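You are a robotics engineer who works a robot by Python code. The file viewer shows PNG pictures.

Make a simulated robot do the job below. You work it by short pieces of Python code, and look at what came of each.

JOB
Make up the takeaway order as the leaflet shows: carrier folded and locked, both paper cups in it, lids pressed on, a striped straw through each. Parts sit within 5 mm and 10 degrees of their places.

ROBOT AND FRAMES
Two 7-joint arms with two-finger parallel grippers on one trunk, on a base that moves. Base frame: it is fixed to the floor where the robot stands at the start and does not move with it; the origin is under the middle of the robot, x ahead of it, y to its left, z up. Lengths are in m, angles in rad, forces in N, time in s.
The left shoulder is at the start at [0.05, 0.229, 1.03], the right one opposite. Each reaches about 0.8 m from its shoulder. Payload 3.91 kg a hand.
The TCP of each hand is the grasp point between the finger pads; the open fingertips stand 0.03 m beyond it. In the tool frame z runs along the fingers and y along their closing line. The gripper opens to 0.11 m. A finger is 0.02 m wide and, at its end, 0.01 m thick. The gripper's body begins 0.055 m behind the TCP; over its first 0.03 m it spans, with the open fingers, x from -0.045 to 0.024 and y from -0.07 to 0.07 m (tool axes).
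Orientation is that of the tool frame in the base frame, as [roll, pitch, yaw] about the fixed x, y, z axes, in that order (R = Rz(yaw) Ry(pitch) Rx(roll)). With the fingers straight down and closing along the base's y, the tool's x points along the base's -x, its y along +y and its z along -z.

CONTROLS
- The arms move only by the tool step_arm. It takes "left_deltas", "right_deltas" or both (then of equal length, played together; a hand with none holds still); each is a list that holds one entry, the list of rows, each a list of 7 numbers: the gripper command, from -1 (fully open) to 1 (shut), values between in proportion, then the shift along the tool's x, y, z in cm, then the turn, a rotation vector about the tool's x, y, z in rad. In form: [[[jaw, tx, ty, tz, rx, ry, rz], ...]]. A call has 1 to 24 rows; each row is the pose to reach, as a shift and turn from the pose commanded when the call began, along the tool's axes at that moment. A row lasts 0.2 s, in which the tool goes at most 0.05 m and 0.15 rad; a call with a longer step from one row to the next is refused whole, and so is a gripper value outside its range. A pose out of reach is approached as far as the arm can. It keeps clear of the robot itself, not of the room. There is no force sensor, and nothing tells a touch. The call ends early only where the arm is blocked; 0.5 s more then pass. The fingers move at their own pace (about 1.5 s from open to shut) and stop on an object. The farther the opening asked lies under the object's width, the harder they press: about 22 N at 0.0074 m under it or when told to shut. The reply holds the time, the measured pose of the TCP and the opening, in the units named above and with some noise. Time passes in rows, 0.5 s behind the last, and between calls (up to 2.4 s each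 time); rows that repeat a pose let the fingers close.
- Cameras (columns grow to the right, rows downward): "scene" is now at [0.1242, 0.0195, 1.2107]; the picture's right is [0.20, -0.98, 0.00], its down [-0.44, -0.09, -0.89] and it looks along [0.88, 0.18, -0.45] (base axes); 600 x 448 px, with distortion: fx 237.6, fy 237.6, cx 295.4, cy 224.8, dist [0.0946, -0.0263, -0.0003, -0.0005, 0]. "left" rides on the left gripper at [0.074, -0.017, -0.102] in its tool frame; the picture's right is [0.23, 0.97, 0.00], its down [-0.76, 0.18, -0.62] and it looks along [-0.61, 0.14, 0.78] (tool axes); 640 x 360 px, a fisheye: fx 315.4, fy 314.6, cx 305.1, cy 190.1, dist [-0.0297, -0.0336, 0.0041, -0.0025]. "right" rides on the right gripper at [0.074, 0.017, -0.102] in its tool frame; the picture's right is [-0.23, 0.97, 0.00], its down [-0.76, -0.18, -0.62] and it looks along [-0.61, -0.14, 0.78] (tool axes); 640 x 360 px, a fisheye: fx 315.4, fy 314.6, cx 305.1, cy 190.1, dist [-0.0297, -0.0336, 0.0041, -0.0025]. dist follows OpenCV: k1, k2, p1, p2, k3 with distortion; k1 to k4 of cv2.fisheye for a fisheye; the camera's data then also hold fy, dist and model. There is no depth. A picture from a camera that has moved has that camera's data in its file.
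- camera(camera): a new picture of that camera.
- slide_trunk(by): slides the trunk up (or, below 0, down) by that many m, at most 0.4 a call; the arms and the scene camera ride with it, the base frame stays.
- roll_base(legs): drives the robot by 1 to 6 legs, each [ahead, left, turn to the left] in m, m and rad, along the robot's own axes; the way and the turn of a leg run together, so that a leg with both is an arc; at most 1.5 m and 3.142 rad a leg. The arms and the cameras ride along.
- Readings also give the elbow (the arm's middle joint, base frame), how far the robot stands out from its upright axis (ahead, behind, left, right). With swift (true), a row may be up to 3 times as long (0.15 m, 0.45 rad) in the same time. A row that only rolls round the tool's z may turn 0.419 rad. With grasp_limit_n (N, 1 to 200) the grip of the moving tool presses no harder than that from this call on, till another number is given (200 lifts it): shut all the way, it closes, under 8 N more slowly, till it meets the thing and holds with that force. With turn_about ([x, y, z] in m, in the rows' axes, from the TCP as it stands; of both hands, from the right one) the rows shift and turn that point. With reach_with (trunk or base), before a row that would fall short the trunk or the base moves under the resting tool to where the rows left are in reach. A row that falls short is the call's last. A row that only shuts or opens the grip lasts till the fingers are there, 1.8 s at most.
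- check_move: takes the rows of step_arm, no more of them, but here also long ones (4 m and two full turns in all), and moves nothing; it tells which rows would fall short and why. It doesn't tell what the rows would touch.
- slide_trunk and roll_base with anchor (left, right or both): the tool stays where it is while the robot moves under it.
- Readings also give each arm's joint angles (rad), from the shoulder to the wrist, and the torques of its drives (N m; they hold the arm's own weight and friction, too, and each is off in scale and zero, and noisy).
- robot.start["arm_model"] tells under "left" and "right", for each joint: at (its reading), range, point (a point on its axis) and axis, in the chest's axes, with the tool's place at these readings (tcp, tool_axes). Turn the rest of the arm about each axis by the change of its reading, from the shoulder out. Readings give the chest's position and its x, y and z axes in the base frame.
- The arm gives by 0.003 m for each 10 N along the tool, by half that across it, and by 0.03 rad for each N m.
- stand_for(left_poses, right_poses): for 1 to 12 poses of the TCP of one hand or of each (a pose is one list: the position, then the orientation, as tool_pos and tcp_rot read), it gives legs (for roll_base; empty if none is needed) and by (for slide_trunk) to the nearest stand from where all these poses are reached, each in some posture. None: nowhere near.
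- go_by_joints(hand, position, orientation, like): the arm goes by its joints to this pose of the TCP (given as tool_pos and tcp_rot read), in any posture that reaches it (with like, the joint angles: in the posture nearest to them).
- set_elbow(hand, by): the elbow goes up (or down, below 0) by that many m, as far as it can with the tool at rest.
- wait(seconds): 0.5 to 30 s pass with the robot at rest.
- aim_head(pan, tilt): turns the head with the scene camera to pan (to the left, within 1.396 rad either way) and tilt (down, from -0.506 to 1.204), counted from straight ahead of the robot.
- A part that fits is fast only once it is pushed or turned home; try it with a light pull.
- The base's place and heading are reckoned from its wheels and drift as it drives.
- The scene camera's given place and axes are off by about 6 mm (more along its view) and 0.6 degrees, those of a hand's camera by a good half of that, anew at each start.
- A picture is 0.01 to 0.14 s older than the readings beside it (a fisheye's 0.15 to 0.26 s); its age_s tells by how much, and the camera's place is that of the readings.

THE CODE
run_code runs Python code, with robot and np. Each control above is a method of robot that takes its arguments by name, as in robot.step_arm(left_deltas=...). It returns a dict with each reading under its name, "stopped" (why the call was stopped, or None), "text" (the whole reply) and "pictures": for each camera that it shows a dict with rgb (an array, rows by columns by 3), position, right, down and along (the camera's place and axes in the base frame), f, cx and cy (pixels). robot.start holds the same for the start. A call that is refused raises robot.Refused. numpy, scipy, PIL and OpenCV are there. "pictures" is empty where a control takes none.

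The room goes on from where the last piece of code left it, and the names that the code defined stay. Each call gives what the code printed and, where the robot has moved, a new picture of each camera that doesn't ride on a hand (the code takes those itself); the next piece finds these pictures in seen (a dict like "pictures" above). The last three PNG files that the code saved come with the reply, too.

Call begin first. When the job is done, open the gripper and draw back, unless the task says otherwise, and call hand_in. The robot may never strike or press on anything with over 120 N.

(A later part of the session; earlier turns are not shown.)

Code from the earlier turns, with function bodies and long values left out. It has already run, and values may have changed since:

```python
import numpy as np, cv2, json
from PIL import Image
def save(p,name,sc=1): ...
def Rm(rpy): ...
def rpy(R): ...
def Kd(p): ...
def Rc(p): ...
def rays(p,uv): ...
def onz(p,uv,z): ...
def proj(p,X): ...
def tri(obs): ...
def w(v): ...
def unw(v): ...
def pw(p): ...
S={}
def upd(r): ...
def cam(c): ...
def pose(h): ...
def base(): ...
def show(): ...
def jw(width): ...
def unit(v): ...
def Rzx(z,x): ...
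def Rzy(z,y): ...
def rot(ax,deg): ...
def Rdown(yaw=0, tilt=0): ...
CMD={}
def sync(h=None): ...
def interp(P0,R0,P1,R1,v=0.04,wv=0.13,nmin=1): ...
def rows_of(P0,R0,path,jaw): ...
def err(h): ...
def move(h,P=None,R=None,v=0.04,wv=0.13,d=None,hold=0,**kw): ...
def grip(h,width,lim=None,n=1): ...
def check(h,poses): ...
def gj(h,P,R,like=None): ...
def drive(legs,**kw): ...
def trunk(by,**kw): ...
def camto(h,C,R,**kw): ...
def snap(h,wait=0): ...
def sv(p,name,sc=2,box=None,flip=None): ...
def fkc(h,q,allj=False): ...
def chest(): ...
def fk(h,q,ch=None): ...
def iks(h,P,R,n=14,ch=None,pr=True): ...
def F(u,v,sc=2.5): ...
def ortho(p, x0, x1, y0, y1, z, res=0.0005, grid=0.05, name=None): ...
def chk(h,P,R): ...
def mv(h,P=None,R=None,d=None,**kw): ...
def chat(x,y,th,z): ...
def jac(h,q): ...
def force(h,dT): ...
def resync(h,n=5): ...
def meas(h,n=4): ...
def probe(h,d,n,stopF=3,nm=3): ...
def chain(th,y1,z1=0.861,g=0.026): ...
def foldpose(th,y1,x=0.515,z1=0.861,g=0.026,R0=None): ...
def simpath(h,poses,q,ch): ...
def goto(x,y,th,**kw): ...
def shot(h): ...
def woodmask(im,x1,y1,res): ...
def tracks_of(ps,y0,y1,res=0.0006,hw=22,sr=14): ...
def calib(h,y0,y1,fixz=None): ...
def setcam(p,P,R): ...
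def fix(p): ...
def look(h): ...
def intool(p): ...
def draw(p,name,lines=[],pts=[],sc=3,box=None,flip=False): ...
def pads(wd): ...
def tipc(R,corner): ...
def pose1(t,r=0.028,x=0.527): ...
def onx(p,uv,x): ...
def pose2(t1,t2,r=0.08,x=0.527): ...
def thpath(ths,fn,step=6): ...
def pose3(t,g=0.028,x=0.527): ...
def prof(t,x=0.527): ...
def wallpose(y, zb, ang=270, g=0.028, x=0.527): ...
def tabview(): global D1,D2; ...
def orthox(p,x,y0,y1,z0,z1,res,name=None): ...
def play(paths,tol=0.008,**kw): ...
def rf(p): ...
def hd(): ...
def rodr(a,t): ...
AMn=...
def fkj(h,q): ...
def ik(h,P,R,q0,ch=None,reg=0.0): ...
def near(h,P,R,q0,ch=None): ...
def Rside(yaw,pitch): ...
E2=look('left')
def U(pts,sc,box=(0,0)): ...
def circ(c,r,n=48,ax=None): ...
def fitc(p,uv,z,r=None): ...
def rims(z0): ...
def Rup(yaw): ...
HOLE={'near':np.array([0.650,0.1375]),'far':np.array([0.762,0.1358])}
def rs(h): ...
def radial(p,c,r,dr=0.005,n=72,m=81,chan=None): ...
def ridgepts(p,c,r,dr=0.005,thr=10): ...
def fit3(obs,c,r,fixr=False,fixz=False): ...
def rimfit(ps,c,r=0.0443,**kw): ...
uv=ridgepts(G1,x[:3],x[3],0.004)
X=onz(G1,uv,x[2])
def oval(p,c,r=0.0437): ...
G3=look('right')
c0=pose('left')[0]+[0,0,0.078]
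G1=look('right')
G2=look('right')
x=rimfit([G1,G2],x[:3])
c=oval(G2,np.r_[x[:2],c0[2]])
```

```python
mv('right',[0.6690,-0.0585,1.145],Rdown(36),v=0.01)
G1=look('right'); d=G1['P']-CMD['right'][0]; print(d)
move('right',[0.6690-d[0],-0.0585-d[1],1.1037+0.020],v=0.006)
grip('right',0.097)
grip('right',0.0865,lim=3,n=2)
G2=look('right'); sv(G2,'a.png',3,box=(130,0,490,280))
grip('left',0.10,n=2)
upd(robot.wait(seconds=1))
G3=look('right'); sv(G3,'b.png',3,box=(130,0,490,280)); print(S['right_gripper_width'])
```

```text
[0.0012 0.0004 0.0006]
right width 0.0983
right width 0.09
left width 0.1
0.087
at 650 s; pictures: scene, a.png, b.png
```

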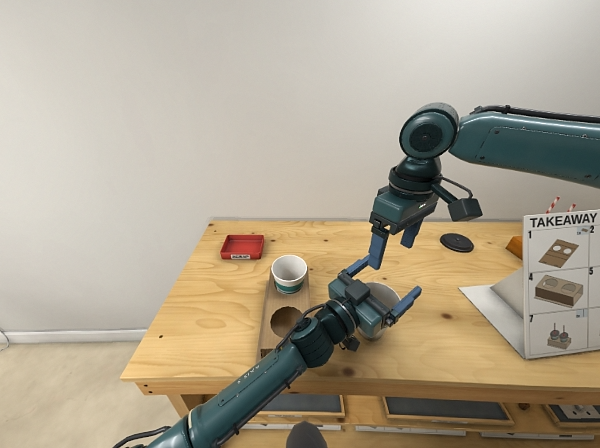

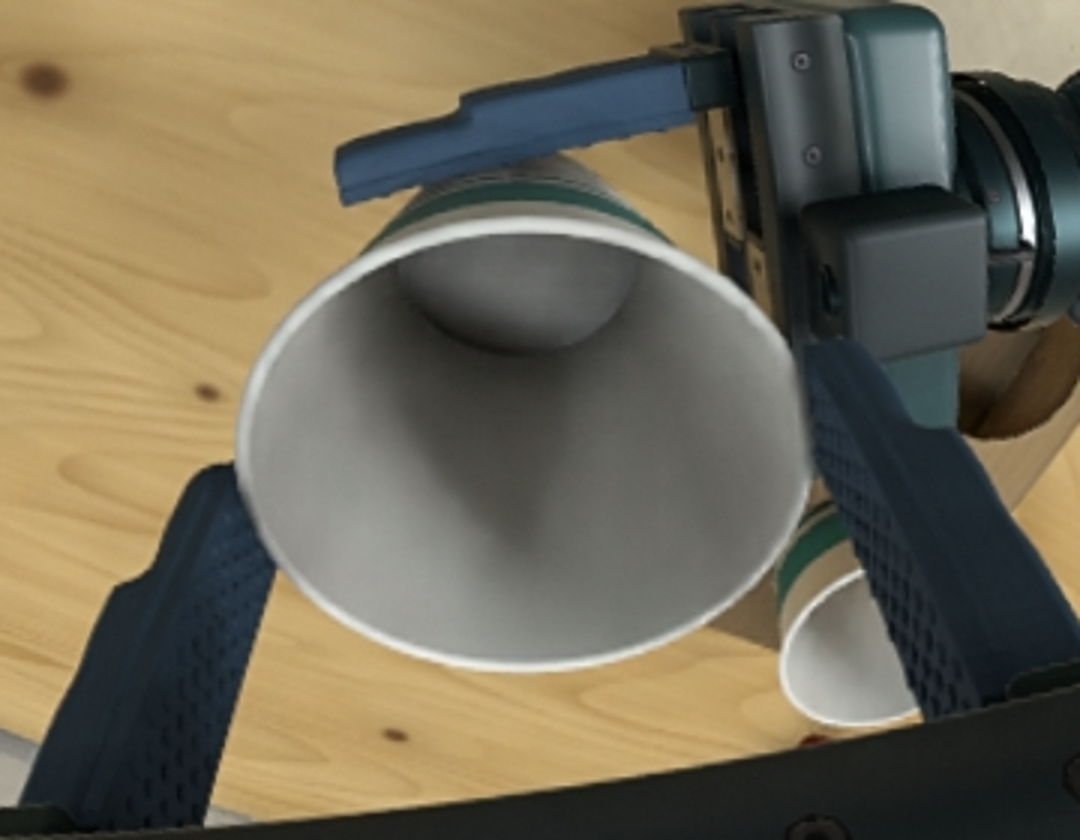

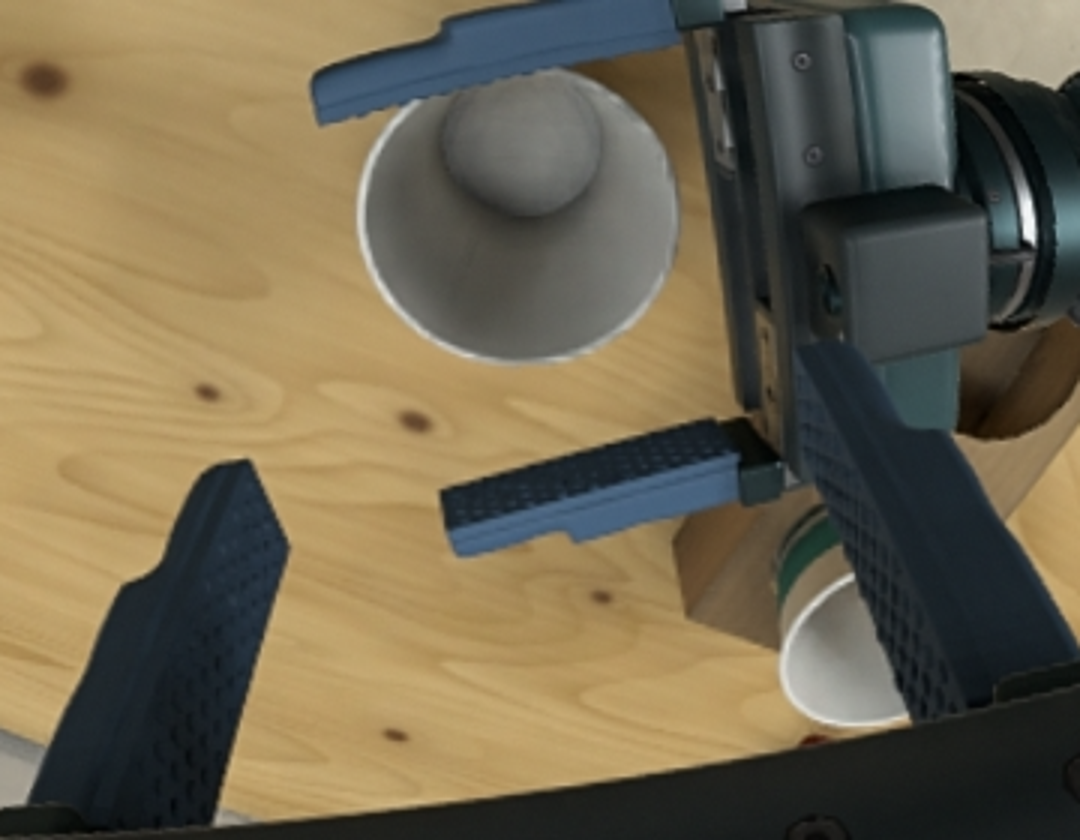

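```python
grip('right',0.11,n=2)
mv('right',d=[0,0,0.06],v=0.02)
mv('left',d=[-0.03,0.045,0.03],v=0.02)
mv('left',[0.62,0.12,1.10],Rup(-45),v=0.025)
mv('left',[0.66,0.38,1.12],Rup(-15),v=0.03); print(w(S['left_elbow']))
mv('right',[0.67,-0.058,1.08],Rdown(0),v=0.025)
G1=look('right'); sv(G1,'a.png',2)
ortho(G1,0.6,0.76,-0.14,0.02,0.970,0.0002,grid=0.02,name='b.png');
```

```text
right width 0.1097
[0.2256 0.5751 1.0142]
at 659 s; pictures: scene, a.png, b.png
```

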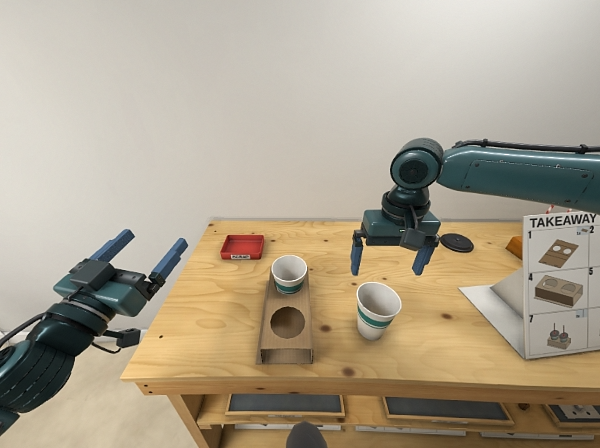

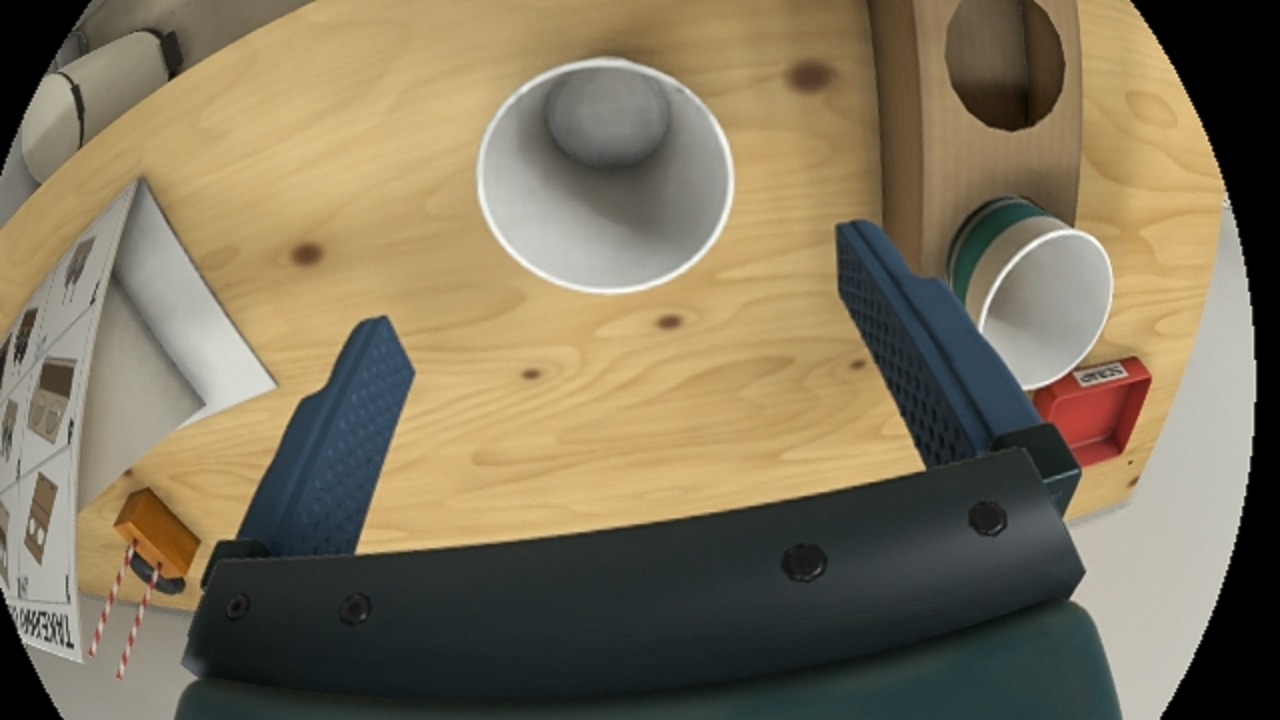

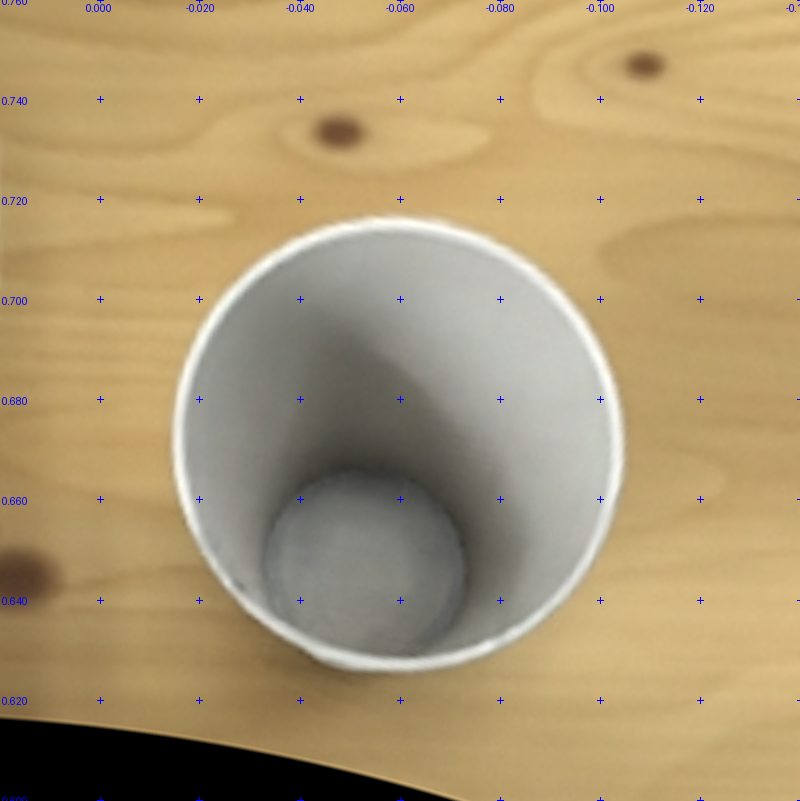

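```python
c=oval(G1,np.array([0.671,-0.0597,0.970]))
mv('right',[c[0],c[1],1.01],Rdown(0),v=0.02)
G2=look('right'); c=oval(G2,c); d=G2['P']-CMD['right'][0]; print(d)
move('right',[c[0]-d[0],c[1]-d[1],0.970+0.018],v=0.006)
grip('right',0.0,lim=3.5)
for i in range(5): upd(robot.wait(seconds=0.7)); print(S['right_gripper_width'],end=' ')
Ga=look('right')
move('right',d=[0,0,0.008],v=0.003)
Gb=look('right'); print(S['right_gripper_width'])
a=draw(Ga,None,[],sc=2.5,box=(170,0,450,260)); b=draw(Gb,None,[],sc=2.5,box=(170,0,450,260))
Image.fromarray(np.hstack([np.array(a),np.array(b)])).save('a.png')
```

```text
centre [ 0.6711 -0.0593  0.97  ] r 43.82 diam diff 2.03 mm long axis 37 72
centre [ 0.6706 -0.0597  0.97  ] r 43.77 diam diff 2.14 mm long axis 30 71
[0.0003 0.0002 0.0002]
right width 0.0893
0.0875 0.087 0.087 0.087 0.087 0.087
at 669 s; pictures: scene, a.png
```

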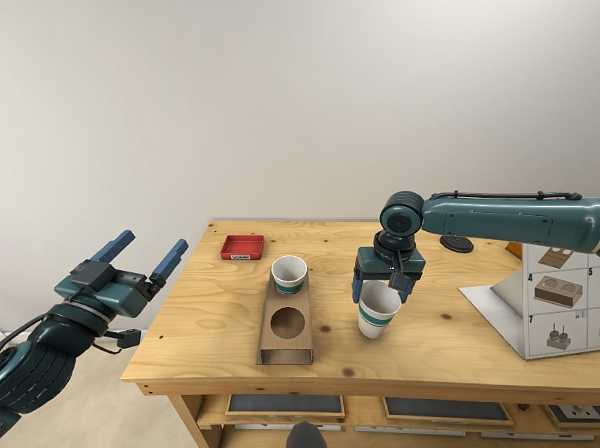

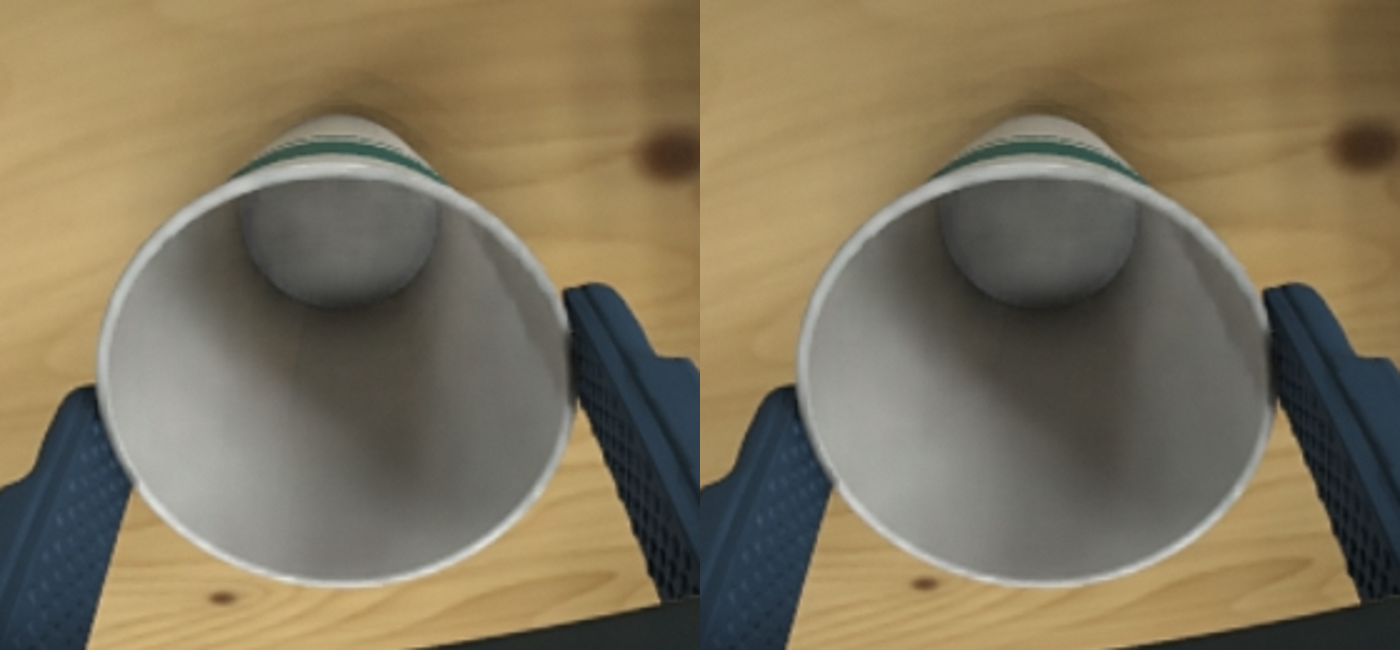

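```python
mv('right',d=[0,0,0.07],v=0.015)
mv('right',[0.648,0.05,1.066],v=0.02)
mv('right',[0.650,0.1368,1.06],Rdown(0),v=0.02)
G3=look('right'); print(G3['P'],G3['R'][:,2],S['right_gripper_width'])
P=G3['P']; R=G3['R']
draw(G3,'a.png',[circ([*HOLE['near'],0.918],0.038),circ(P+R@[0,0,0.018],0.0443),circ(P+R@[0,0,0.128],0.0294)],sc=4,box=(170,0,450,260))
```

```text
[0.6498 0.1367 1.0596] [-0.0014 -0.0029 -1.    ] 0.087
at 674 s; pictures: scene, a.png
```

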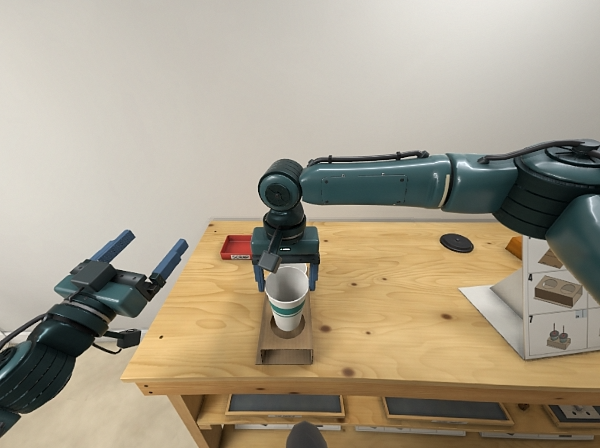

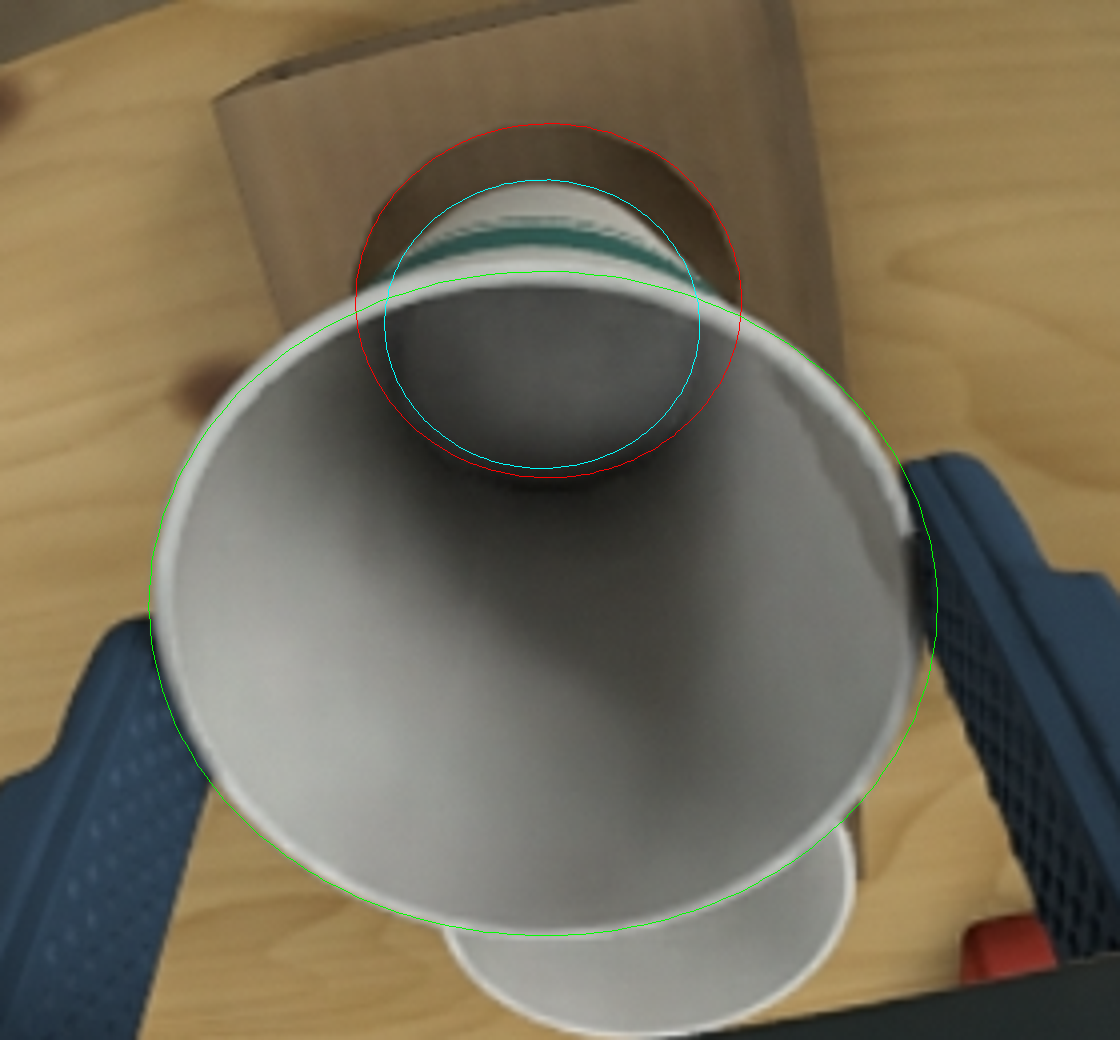

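```python
move('right',[0.6502,0.1375,0.9945],v=0.008)
probe('right',[0,0,-0.001],6,stopF=1.3,nm=3)
grip('right',0.11,n=2)
move('right',d=[0,0,0.035],v=0.01)
G1=look('right'); cn=oval(G1,np.array([0.65,0.1375,0.972]))
draw(G1,'a.png',[circ(cn,0.044)],sc=3,box=(130,0,490,280))
mv('right',[0.762,0.135,1.028],v=0.02)
G2=look('right'); cf=oval(G2,np.array([0.762,0.135,0.972]))
```

```text
0 cmd [0.6502 0.1375 0.9935] meas [0.6491 0.1383 0.9931] fk [0.6506 0.1375 0.9931] F [-0.2 -0.4 -0.1]
1 cmd [0.6502 0.1375 0.9925] meas [0.6484 0.1388 0.9924] fk [0.6506 0.1375 0.992 ] F [ 0.1 -0.5  0.2]
2 cmd [0.6502 0.1375 0.9915] meas [0.6487 0.1378 0.9919] fk [0.6503 0.1383 0.9916] F [ 0.3 -0.1  0.3]
3 cmd [0.6502 0.1375 0.9905] meas [0.6502 0.1374 0.9906] fk [0.6518 0.1374 0.9903] F [ 0.1 -0.3  0.4]
4 cmd [0.6502 0.1375 0.9895] meas [0.6502 0.1374 0.9901] fk [0.6512 0.1374 0.9896] F [ 0.4 -0.9  2.1]
right width 0.11
centre [0.6499 0.1376 0.972 ] r 43.76 diam diff 2.46 mm long axis -6 71
centre [0.7622 0.1341 0.972 ] r 44.46 diam diff 0.36 mm long axis -33 72
at 692 s; pictures: scene, a.png
```

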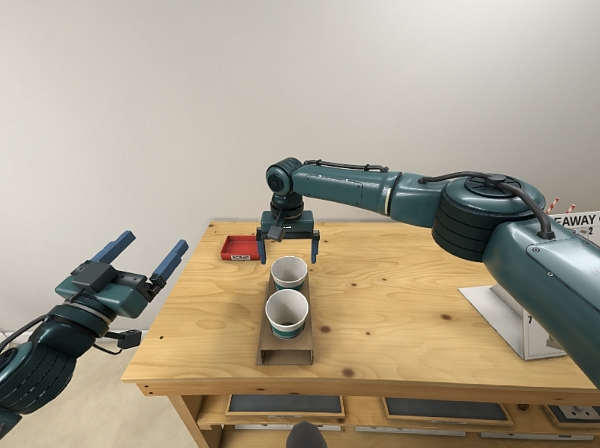

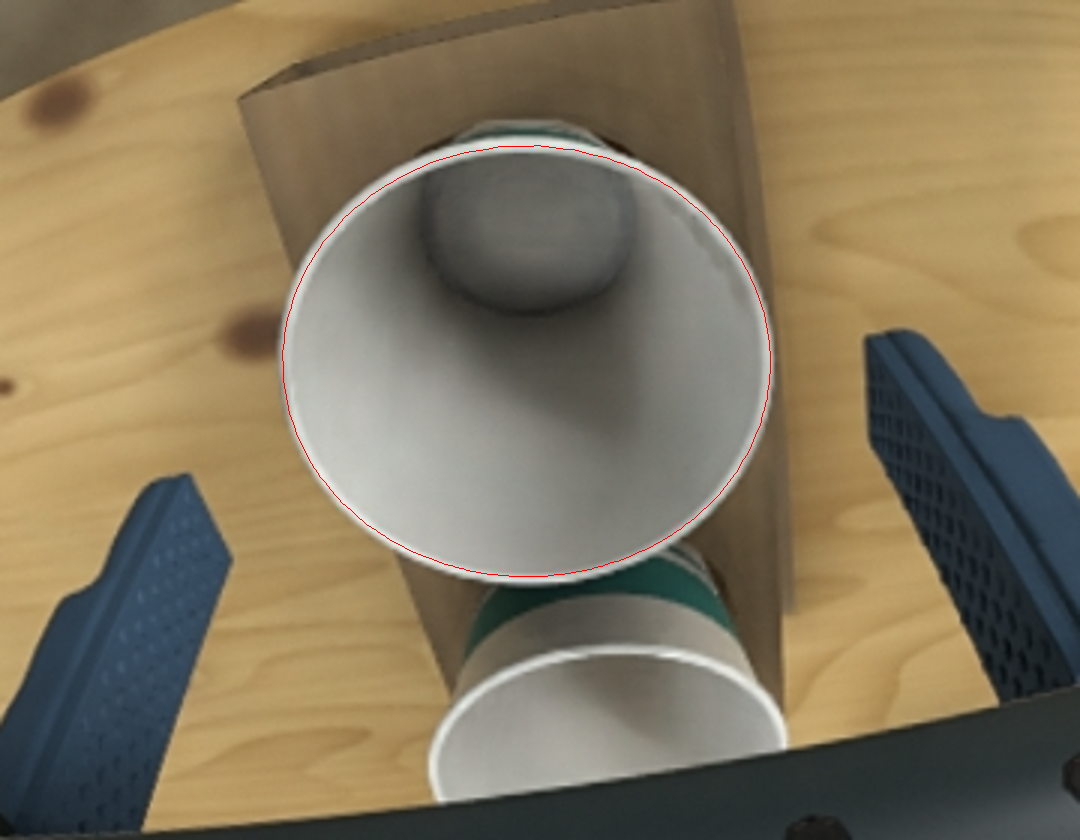

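```python
OD=np.array([0.012,-0.003,0])
LEAF=[np.array([0.765,-0.33,1.128])+OD,np.array([0.817,-0.743,1.128])+OD,np.array([0.665,-0.765,0.86])+OD,np.array([0.611,-0.35,0.86])+OD]
def leafpts(L=None):
    L=L or LEAF; a,b=np.meshgrid(np.linspace(0,1,43),np.linspace(0,1,16)); a=a.reshape(-1,1);b=b.reshape(-1,1)
    return (L[0]*(1-a)+L[1]*a)*(1-b)+(L[3]*(1-a)+L[2]*a)*b
def segd(X,a,b):
    t=np.clip((X-a)@(b-a)/((b-a)@(b-a)),0,1); return np.linalg.norm(X-a-t[:,None]*(b-a),axis=1).min()
def clear(h,q=None,ch=None):
    q=S[h+'_joint angles'] if q is None else q
    P,R,pt=fk(h,q,ch); X=leafpts()
    return min(segd(X,pt[1],pt[3])-0.065,segd(X,pt[3],pt[5])-0.055,segd(X,pt[5],P)-0.08)
ch=chat(0.295,-0.46,1.03,1.28)
def family(h,P,R,ch,n=60):
    rg=AMn[h]['rg']; rs_=np.random.RandomState(1); out=[]
    for i in range(n):
        q0=rg[:,0]+rs_.rand(7)*(rg[:,1]-rg[:,0]); q,e,m=ik(h,P,R,q0,ch,reg=0.03)
        if e<0.02 and m>0.1 and not any(np.abs(q-o[0]).max()<0.3 for o in out): out.append((q,m,clear(h,q,ch)))
    out.sort(key=lambda a:-a[2])
    for q,m,c in out[:10]: print(np.round(q,2),'margin %.2f clear %.3f'%(m,c),np.round(fk(h,q,ch)[2][3],2))
    return out
for P in ([1.036,-0.723,0.892],[1.005,-0.43,0.892]):
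    family('right',P,Rdown(-15),ch); print()
```

```text
[ 1.13  1.51 -2.31  0.71  2.63 -0.9   0.1 ] margin 0.23 clear 0.031 [ 0.79 -0.67  1.25]
[ 0.73  1.53 -1.83  0.71  2.54 -0.92  0.13] margin 0.32 clear 0.029 [ 0.79 -0.68  1.25]
[ 0.28  1.53 -1.34  0.71  2.48 -0.93  0.15] margin 0.39 clear 0.026 [ 0.79 -0.68  1.25]
[-0.02  1.52 -0.98  0.7   2.41 -0.94  0.17] margin 0.45 clear 0.024 [ 0.79 -0.69  1.25]
[-0.53  1.46 -0.3   0.71  2.2  -0.99  0.22] margin 0.63 clear 0.015 [ 0.78 -0.7   1.24]
[-0.59  1.43 -0.15  0.71 -1.03  1.01 -2.9 ] margin 0.10 clear 0.011 [ 0.78 -0.7   1.23]
[ 1.14  0.99  2.32  0.7  -1.71 -1.15 -0.46] margin 0.25 clear 0.010 [ 0.82 -0.56  1.2 ]
[1.09 0.96 2.25 0.71 1.55 1.19 2.67] margin 0.32 clear 0.000 [ 0.81 -0.55  1.19]
[ 0.93  0.9   2.06  0.71 -1.29 -1.31 -0.45] margin 0.50 clear -0.028 [ 0.81 -0.55  1.17]
[-0.49  1.22  0.37  0.71 -1.67  1.24 -2.85] margin 0.16 clear -0.028 [ 0.75 -0.71  1.18]

[ 1.61  1.22 -2.41  1.13 -1.14  0.87 -2.11] margin 0.15 clear 0.059 [ 0.82 -0.58  1.27]
[ 1.35  1.28 -2.    1.13 -1.33  0.97 -2.06] margin 0.57 clear 0.044 [ 0.82 -0.6   1.25]
[ 1.13  1.3  -1.69  1.13 -1.44  1.03 -2.05] margin 0.88 clear 0.033 [ 0.82 -0.61  1.23]
[ 1.03  1.3  -1.56  1.13  1.67 -1.06  1.09] margin 0.95 clear 0.028 [ 0.81 -0.61  1.23]
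[ 1.44  0.3   2.13  1.13 -1.69 -1.04 -0.14] margin 0.43 clear 0.021 [ 0.76 -0.35  1.23]
[ 0.82  1.29 -1.26  1.13 -1.57  1.12 -2.04] margin 0.89 clear 0.017 [ 0.81 -0.62  1.21]
[ 0.73  1.28 -1.13  1.13  1.53 -1.14  1.1 ] margin 0.86 clear 0.011 [ 0.81 -0.62  1.21]
[ 0.59  1.26 -0.92  1.13 -1.69  1.19 -2.05] margin 0.81 clear -0.000 [ 0.8  -0.62  1.19]
[ 0.52  1.23 -0.79  1.13  1.4  -1.23  1.09] margin 0.78 clear -0.008 [ 0.8  -0.62  1.19]
[ 0.4   1.18 -0.57  1.13 -1.84  1.29 -2.07] margin 0.71 clear -0.024 [ 0.79 -0.63  1.17]
at 692 s; pictures: none, as the robot has not moved
```

```python
mv('right',[0.70,0.0,1.18],Rdown(0,5))
mv('left',[0.62,0.42,1.15],Rup(-5))
trunk(S['trunk travel left (down, up)'][1]-0.002)
goto(0.20,0.10,1.03)
show()
ch2=chat(0.285,-0.44,1.03,1.28)
Pw=np.array([0.93,-0.45,1.21]); q=near('right',Pw,Rdown(-15,5),[1.35,1.28,-2.0,1.13,1.8,-0.97,1.08],ch2)
b=base(); Pn=Pw+[b[0]-0.285,b[1]+0.44,0]; print(Pn)
gj('right',Pn,Rdown(-15,5),like=q); show()
```

```text
NOT MOVED: left hand would fall short: row 1 (row 1: joint 4 at its end (1 is at the shoulder); short by 0.01 m and 0.035 rad; the last pose is in reach with the trunk moved by 0.05 m; with reach_with the robot looks for a place from which the rows are in reach)
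base [0.1959 0.1006 1.032 ]
left [0.2004 0.6175 1.174 ] z [0.7087 0.6845 0.171 ] y [-0.6947  0.7193 -0.0007] w 0.1 elb [-0.1887  0.3431  1.0716] q [-0.28  0.82  0.01  2.36 -0.44 -0.32  1.18]
right [0.5475 0.458  1.2353] z [ 0.0468  0.071  -0.9964] y [-0.863   0.5052 -0.0046] w 0.11 elb [0.6687 0.176  1.383 ] q [ 1.95  0.52 -1.64  1.58  1.82 -1.65  1.04]
base [0.1959 0.1006 1.032 ] chest [0.1953 0.1003 1.2822] t 698.6 out [0.527, 0.295, 0.529, 0.43]
like [ 1.6   1.66 -1.21  1.71  1.53 -1.93  1.32] err 0.001 margin 0.08 elbow [ 0.77 -0.68  1.29]
[0.8409 0.0906 1.21  ]
left [0.2    0.6177 1.174 ] z [0.7087 0.6845 0.171 ] y [-0.6947  0.7193 -0.0007] w 0.1 elb [-0.1886  0.3457  1.0727] q [-0.28  0.82  0.01  2.37 -0.43 -0.32  1.18]
right [0.841  0.0908 1.2106] z [ 0.0839 -0.0187 -0.9963] y [0.2581 0.9661 0.0036] w 0.11 elb [ 0.6801 -0.1422  1.285 ] q [ 1.65  1.66 -1.26  1.71  1.53 -1.93  1.32]
base [0.1959 0.1007 1.032 ] chest [0.1952 0.1007 1.2802] t 701.3 out [0.491, 0.295, 0.529, 0.601]
at 701 s; pictures: scene
```

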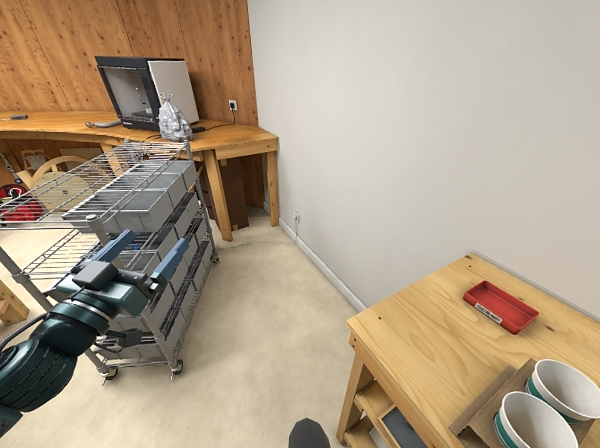

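```python
goto(0.285,-0.44,1.032)
upd(robot.aim_head(pan=-1.1,tilt=0.75))
show(); print(clear('right'))
K1=rs('right'); sv(K1,'a.png',2,flip=True)
ortho(K1,0.85,1.12,-0.8,-0.35,0.875,0.0004,grid=0.025,name='b.png');
```

```text
base [ 0.2876 -0.4345  1.021 ]
left [0.297  0.0823 1.1758] z [0.7167 0.6758 0.1719] y [-0.686   0.7276 -0.0005] w 0.1 elb [-0.0958 -0.1853  1.0705] q [-0.28  0.82  0.01  2.37 -0.43 -0.32  1.18]
right [ 0.9309 -0.4498  1.2109] z [ 0.083  -0.0223 -0.9963] y [0.2661 0.9639 0.0006] w 0.11 elb [ 0.7671 -0.6838  1.2857] q [ 1.65  1.66 -1.26  1.71  1.53 -1.93  1.32]
base [ 0.2877 -0.4348  1.021 ] chest [ 0.2863 -0.4337  1.28  ] t 706.8 out [0.491, 0.295, 0.529, 0.601]
0.08150406965370267
at 707 s; pictures: scene, a.png, b.png
```

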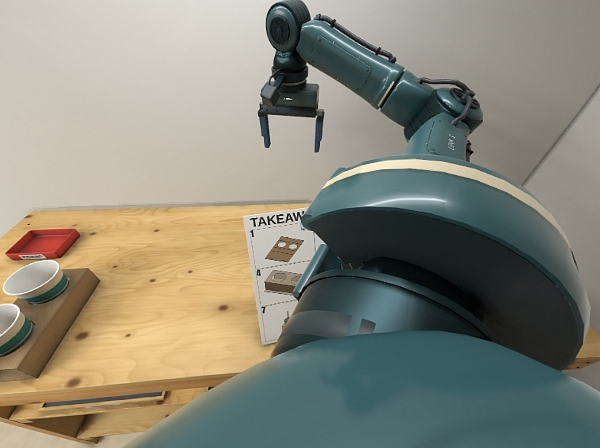

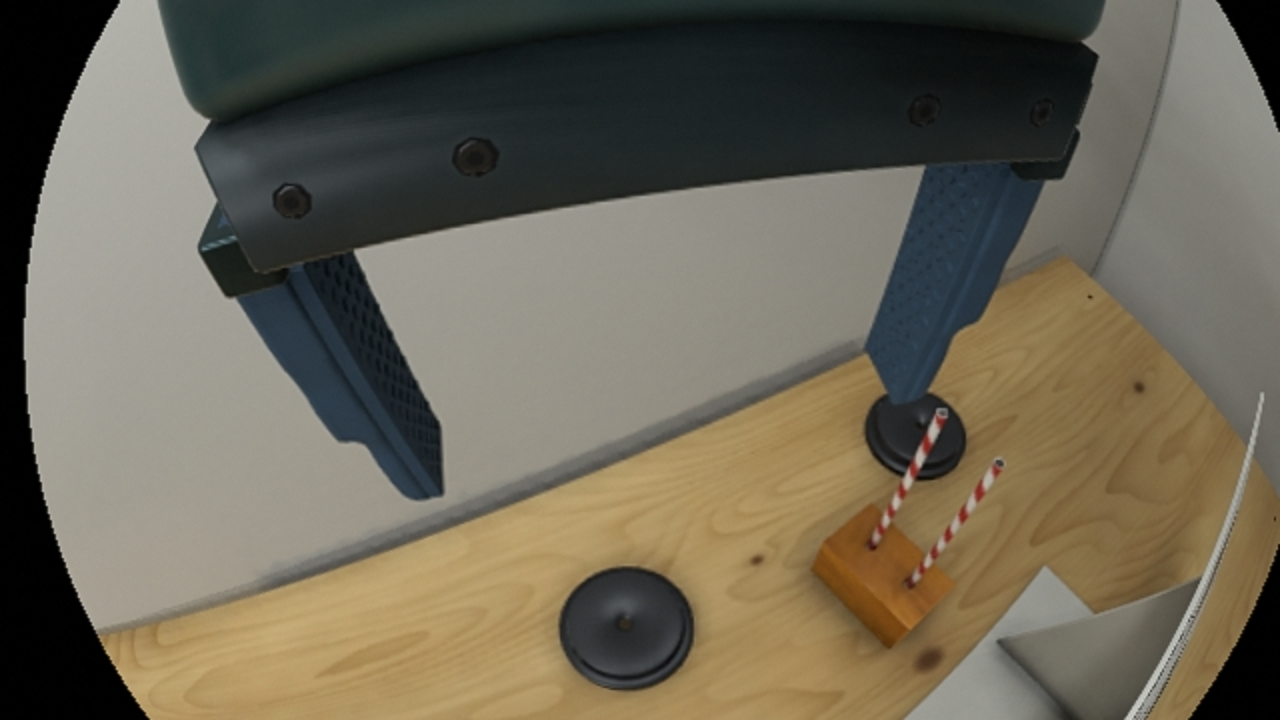

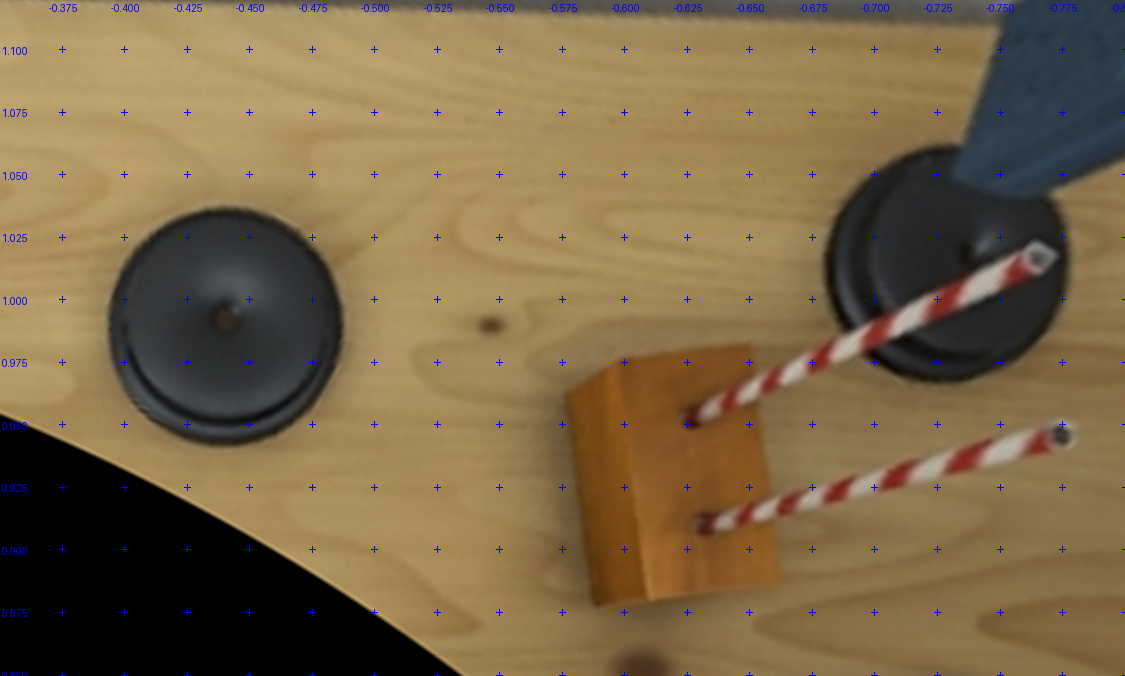

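```python
def setleaf(od):
    global LEAF
    od=np.array([od[0],od[1],0]); LEAF=[np.array([0.765,-0.33,1.128])+od,np.array([0.817,-0.743,1.128])+od,np.array([0.665,-0.765,0.86])+od,np.array([0.611,-0.35,0.86])+od]
setleaf((-0.002,-0.014))
def gmove(h,P,R=None,step=0.025,want=0.055,hard=0.012,v=0.015):
    R=CMD[h][1] if R is None else R
    for Pi,Ri in interp(*CMD[h],np.array(P,float),R,step,0.15):
        q,e,m=ik(h,Pi,Ri,S[h+'_joint angles'],reg=0.1); cp=clear(h,q)
        if cp<want:
            e0=w(S[h+'_elbow'])[2]
            try: upd(robot.set_elbow(hand=h,by=float(min(0.06,want-cp+0.02))))
            except robot.Refused as ex: print('refused',ex)
            q,e,m=ik(h,Pi,Ri,S[h+'_joint angles'],reg=0.1); cp=clear(h,q)
            print('  elbow %.3f -> %.3f pred %.3f'%(e0,w(S[h+'_elbow'])[2],cp))
            if cp<hard: print('too tight'); return False
        if not mv(h,Pi,Ri,v=v): return False
        print(np.round(Pi,3),'clear %.3f'%clear(h),'elbow',np.round(w(S[h+'_elbow']),3),'chest %.3f'%S['chest position'][2],np.round(S[h+'_joint angles'],2))
    return True
mv('right',[0.985,-0.441,1.17],Rdown(-15,0))
gmove('right',[0.985,-0.441,1.0])
K2=look('right'); sv(K2,'a.png',4,box=(170,0,470,240))
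```

```text
[ 0.985 -0.441  1.146] clear 0.092 elbow [ 0.784 -0.656  1.284] chest 1.280 [ 1.52  1.56 -1.34  1.43  1.55 -1.75  1.14]
[ 0.985 -0.441  1.121] clear 0.091 elbow [ 0.777 -0.659  1.282] chest 1.280 [ 1.47  1.57 -1.38  1.44  1.56 -1.67  1.14]
[ 0.985 -0.441  1.097] clear 0.089 elbow [ 0.778 -0.658  1.282] chest 1.280 [ 1.43  1.58 -1.41  1.44  1.57 -1.59  1.14]
[ 0.985 -0.441  1.073] clear 0.088 elbow [ 0.781 -0.66   1.278] chest 1.280 [ 1.38  1.58 -1.44  1.44  1.58 -1.51  1.14]
[ 0.985 -0.441  1.049] clear 0.085 elbow [ 0.781 -0.656  1.279] chest 1.280 [ 1.33  1.57 -1.47  1.43  1.59 -1.44  1.14]
[ 0.985 -0.441  1.024] clear 0.082 elbow [ 0.784 -0.656  1.274] chest 1.280 [ 1.29  1.55 -1.5   1.42  1.6  -1.37  1.14]
[ 0.985 -0.441  1.   ] clear 0.074 elbow [ 0.783 -0.652  1.272] chest 1.280 [ 1.24  1.54 -1.53  1.4   1.61 -1.29  1.13]
at 715 s; pictures: scene, a.png
```

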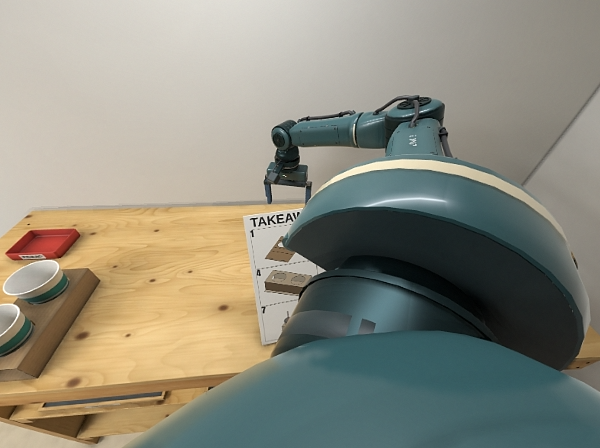

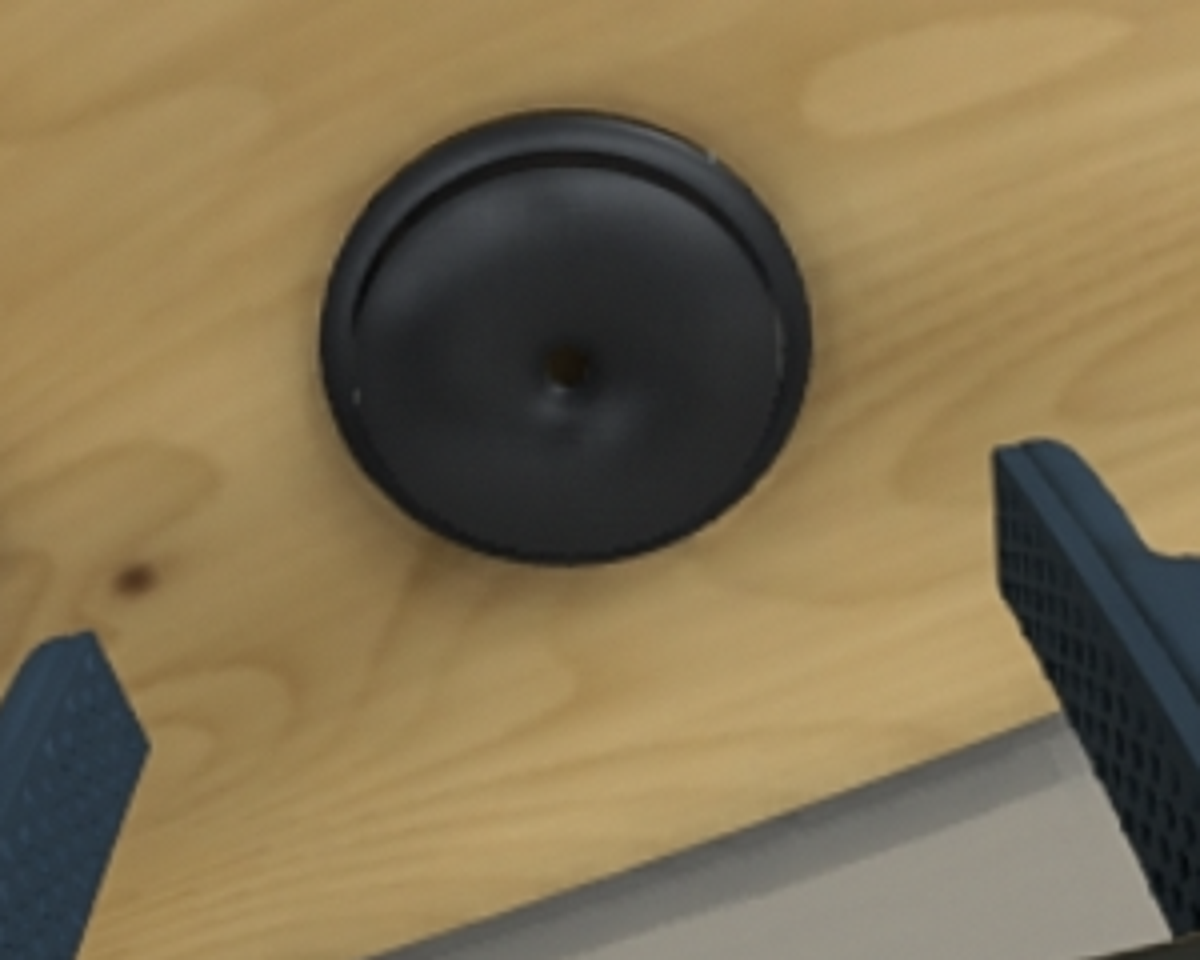

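```python
gmove('right',[0.992,-0.441,0.925])
K3=look('right')
def gam(p,g=0.5):
    q=dict(p); q['rgb']=(255*(p['rgb']/255.)**g).astype(np.uint8); return q
sv(gam(K3),'a.png',4.5,box=(180,20,440,240))
sv(gam(K2),'b.png',6,box=(230,10,390,160))
sv(gam(E2),'c.png',10,box=(390,100,520,200))
```

```text
[ 0.987 -0.441  0.981] clear 0.068 elbow [ 0.787 -0.644  1.265] chest 1.280 [ 1.21  1.51 -1.54  1.36  1.62 -1.24  1.12]
[ 0.988 -0.441  0.962] clear 0.061 elbow [ 0.791 -0.636  1.263] chest 1.280 [ 1.18  1.49 -1.56  1.33  1.64 -1.19  1.11]
[ 0.99  -0.441  0.944] clear 0.055 elbow [ 0.791 -0.629  1.256] chest 1.280 [ 1.14  1.46 -1.58  1.29  1.65 -1.14  1.09]
  elbow 1.256 -> 1.284 pred 0.067
[ 0.992 -0.441  0.925] clear 0.067 elbow [ 0.803 -0.607  1.28 ] chest 1.285 [ 1.67  1.38 -2.31  1.24  1.83 -0.98  1.05]
at 721 s; pictures: scene, a.png, b.png, c.png
```

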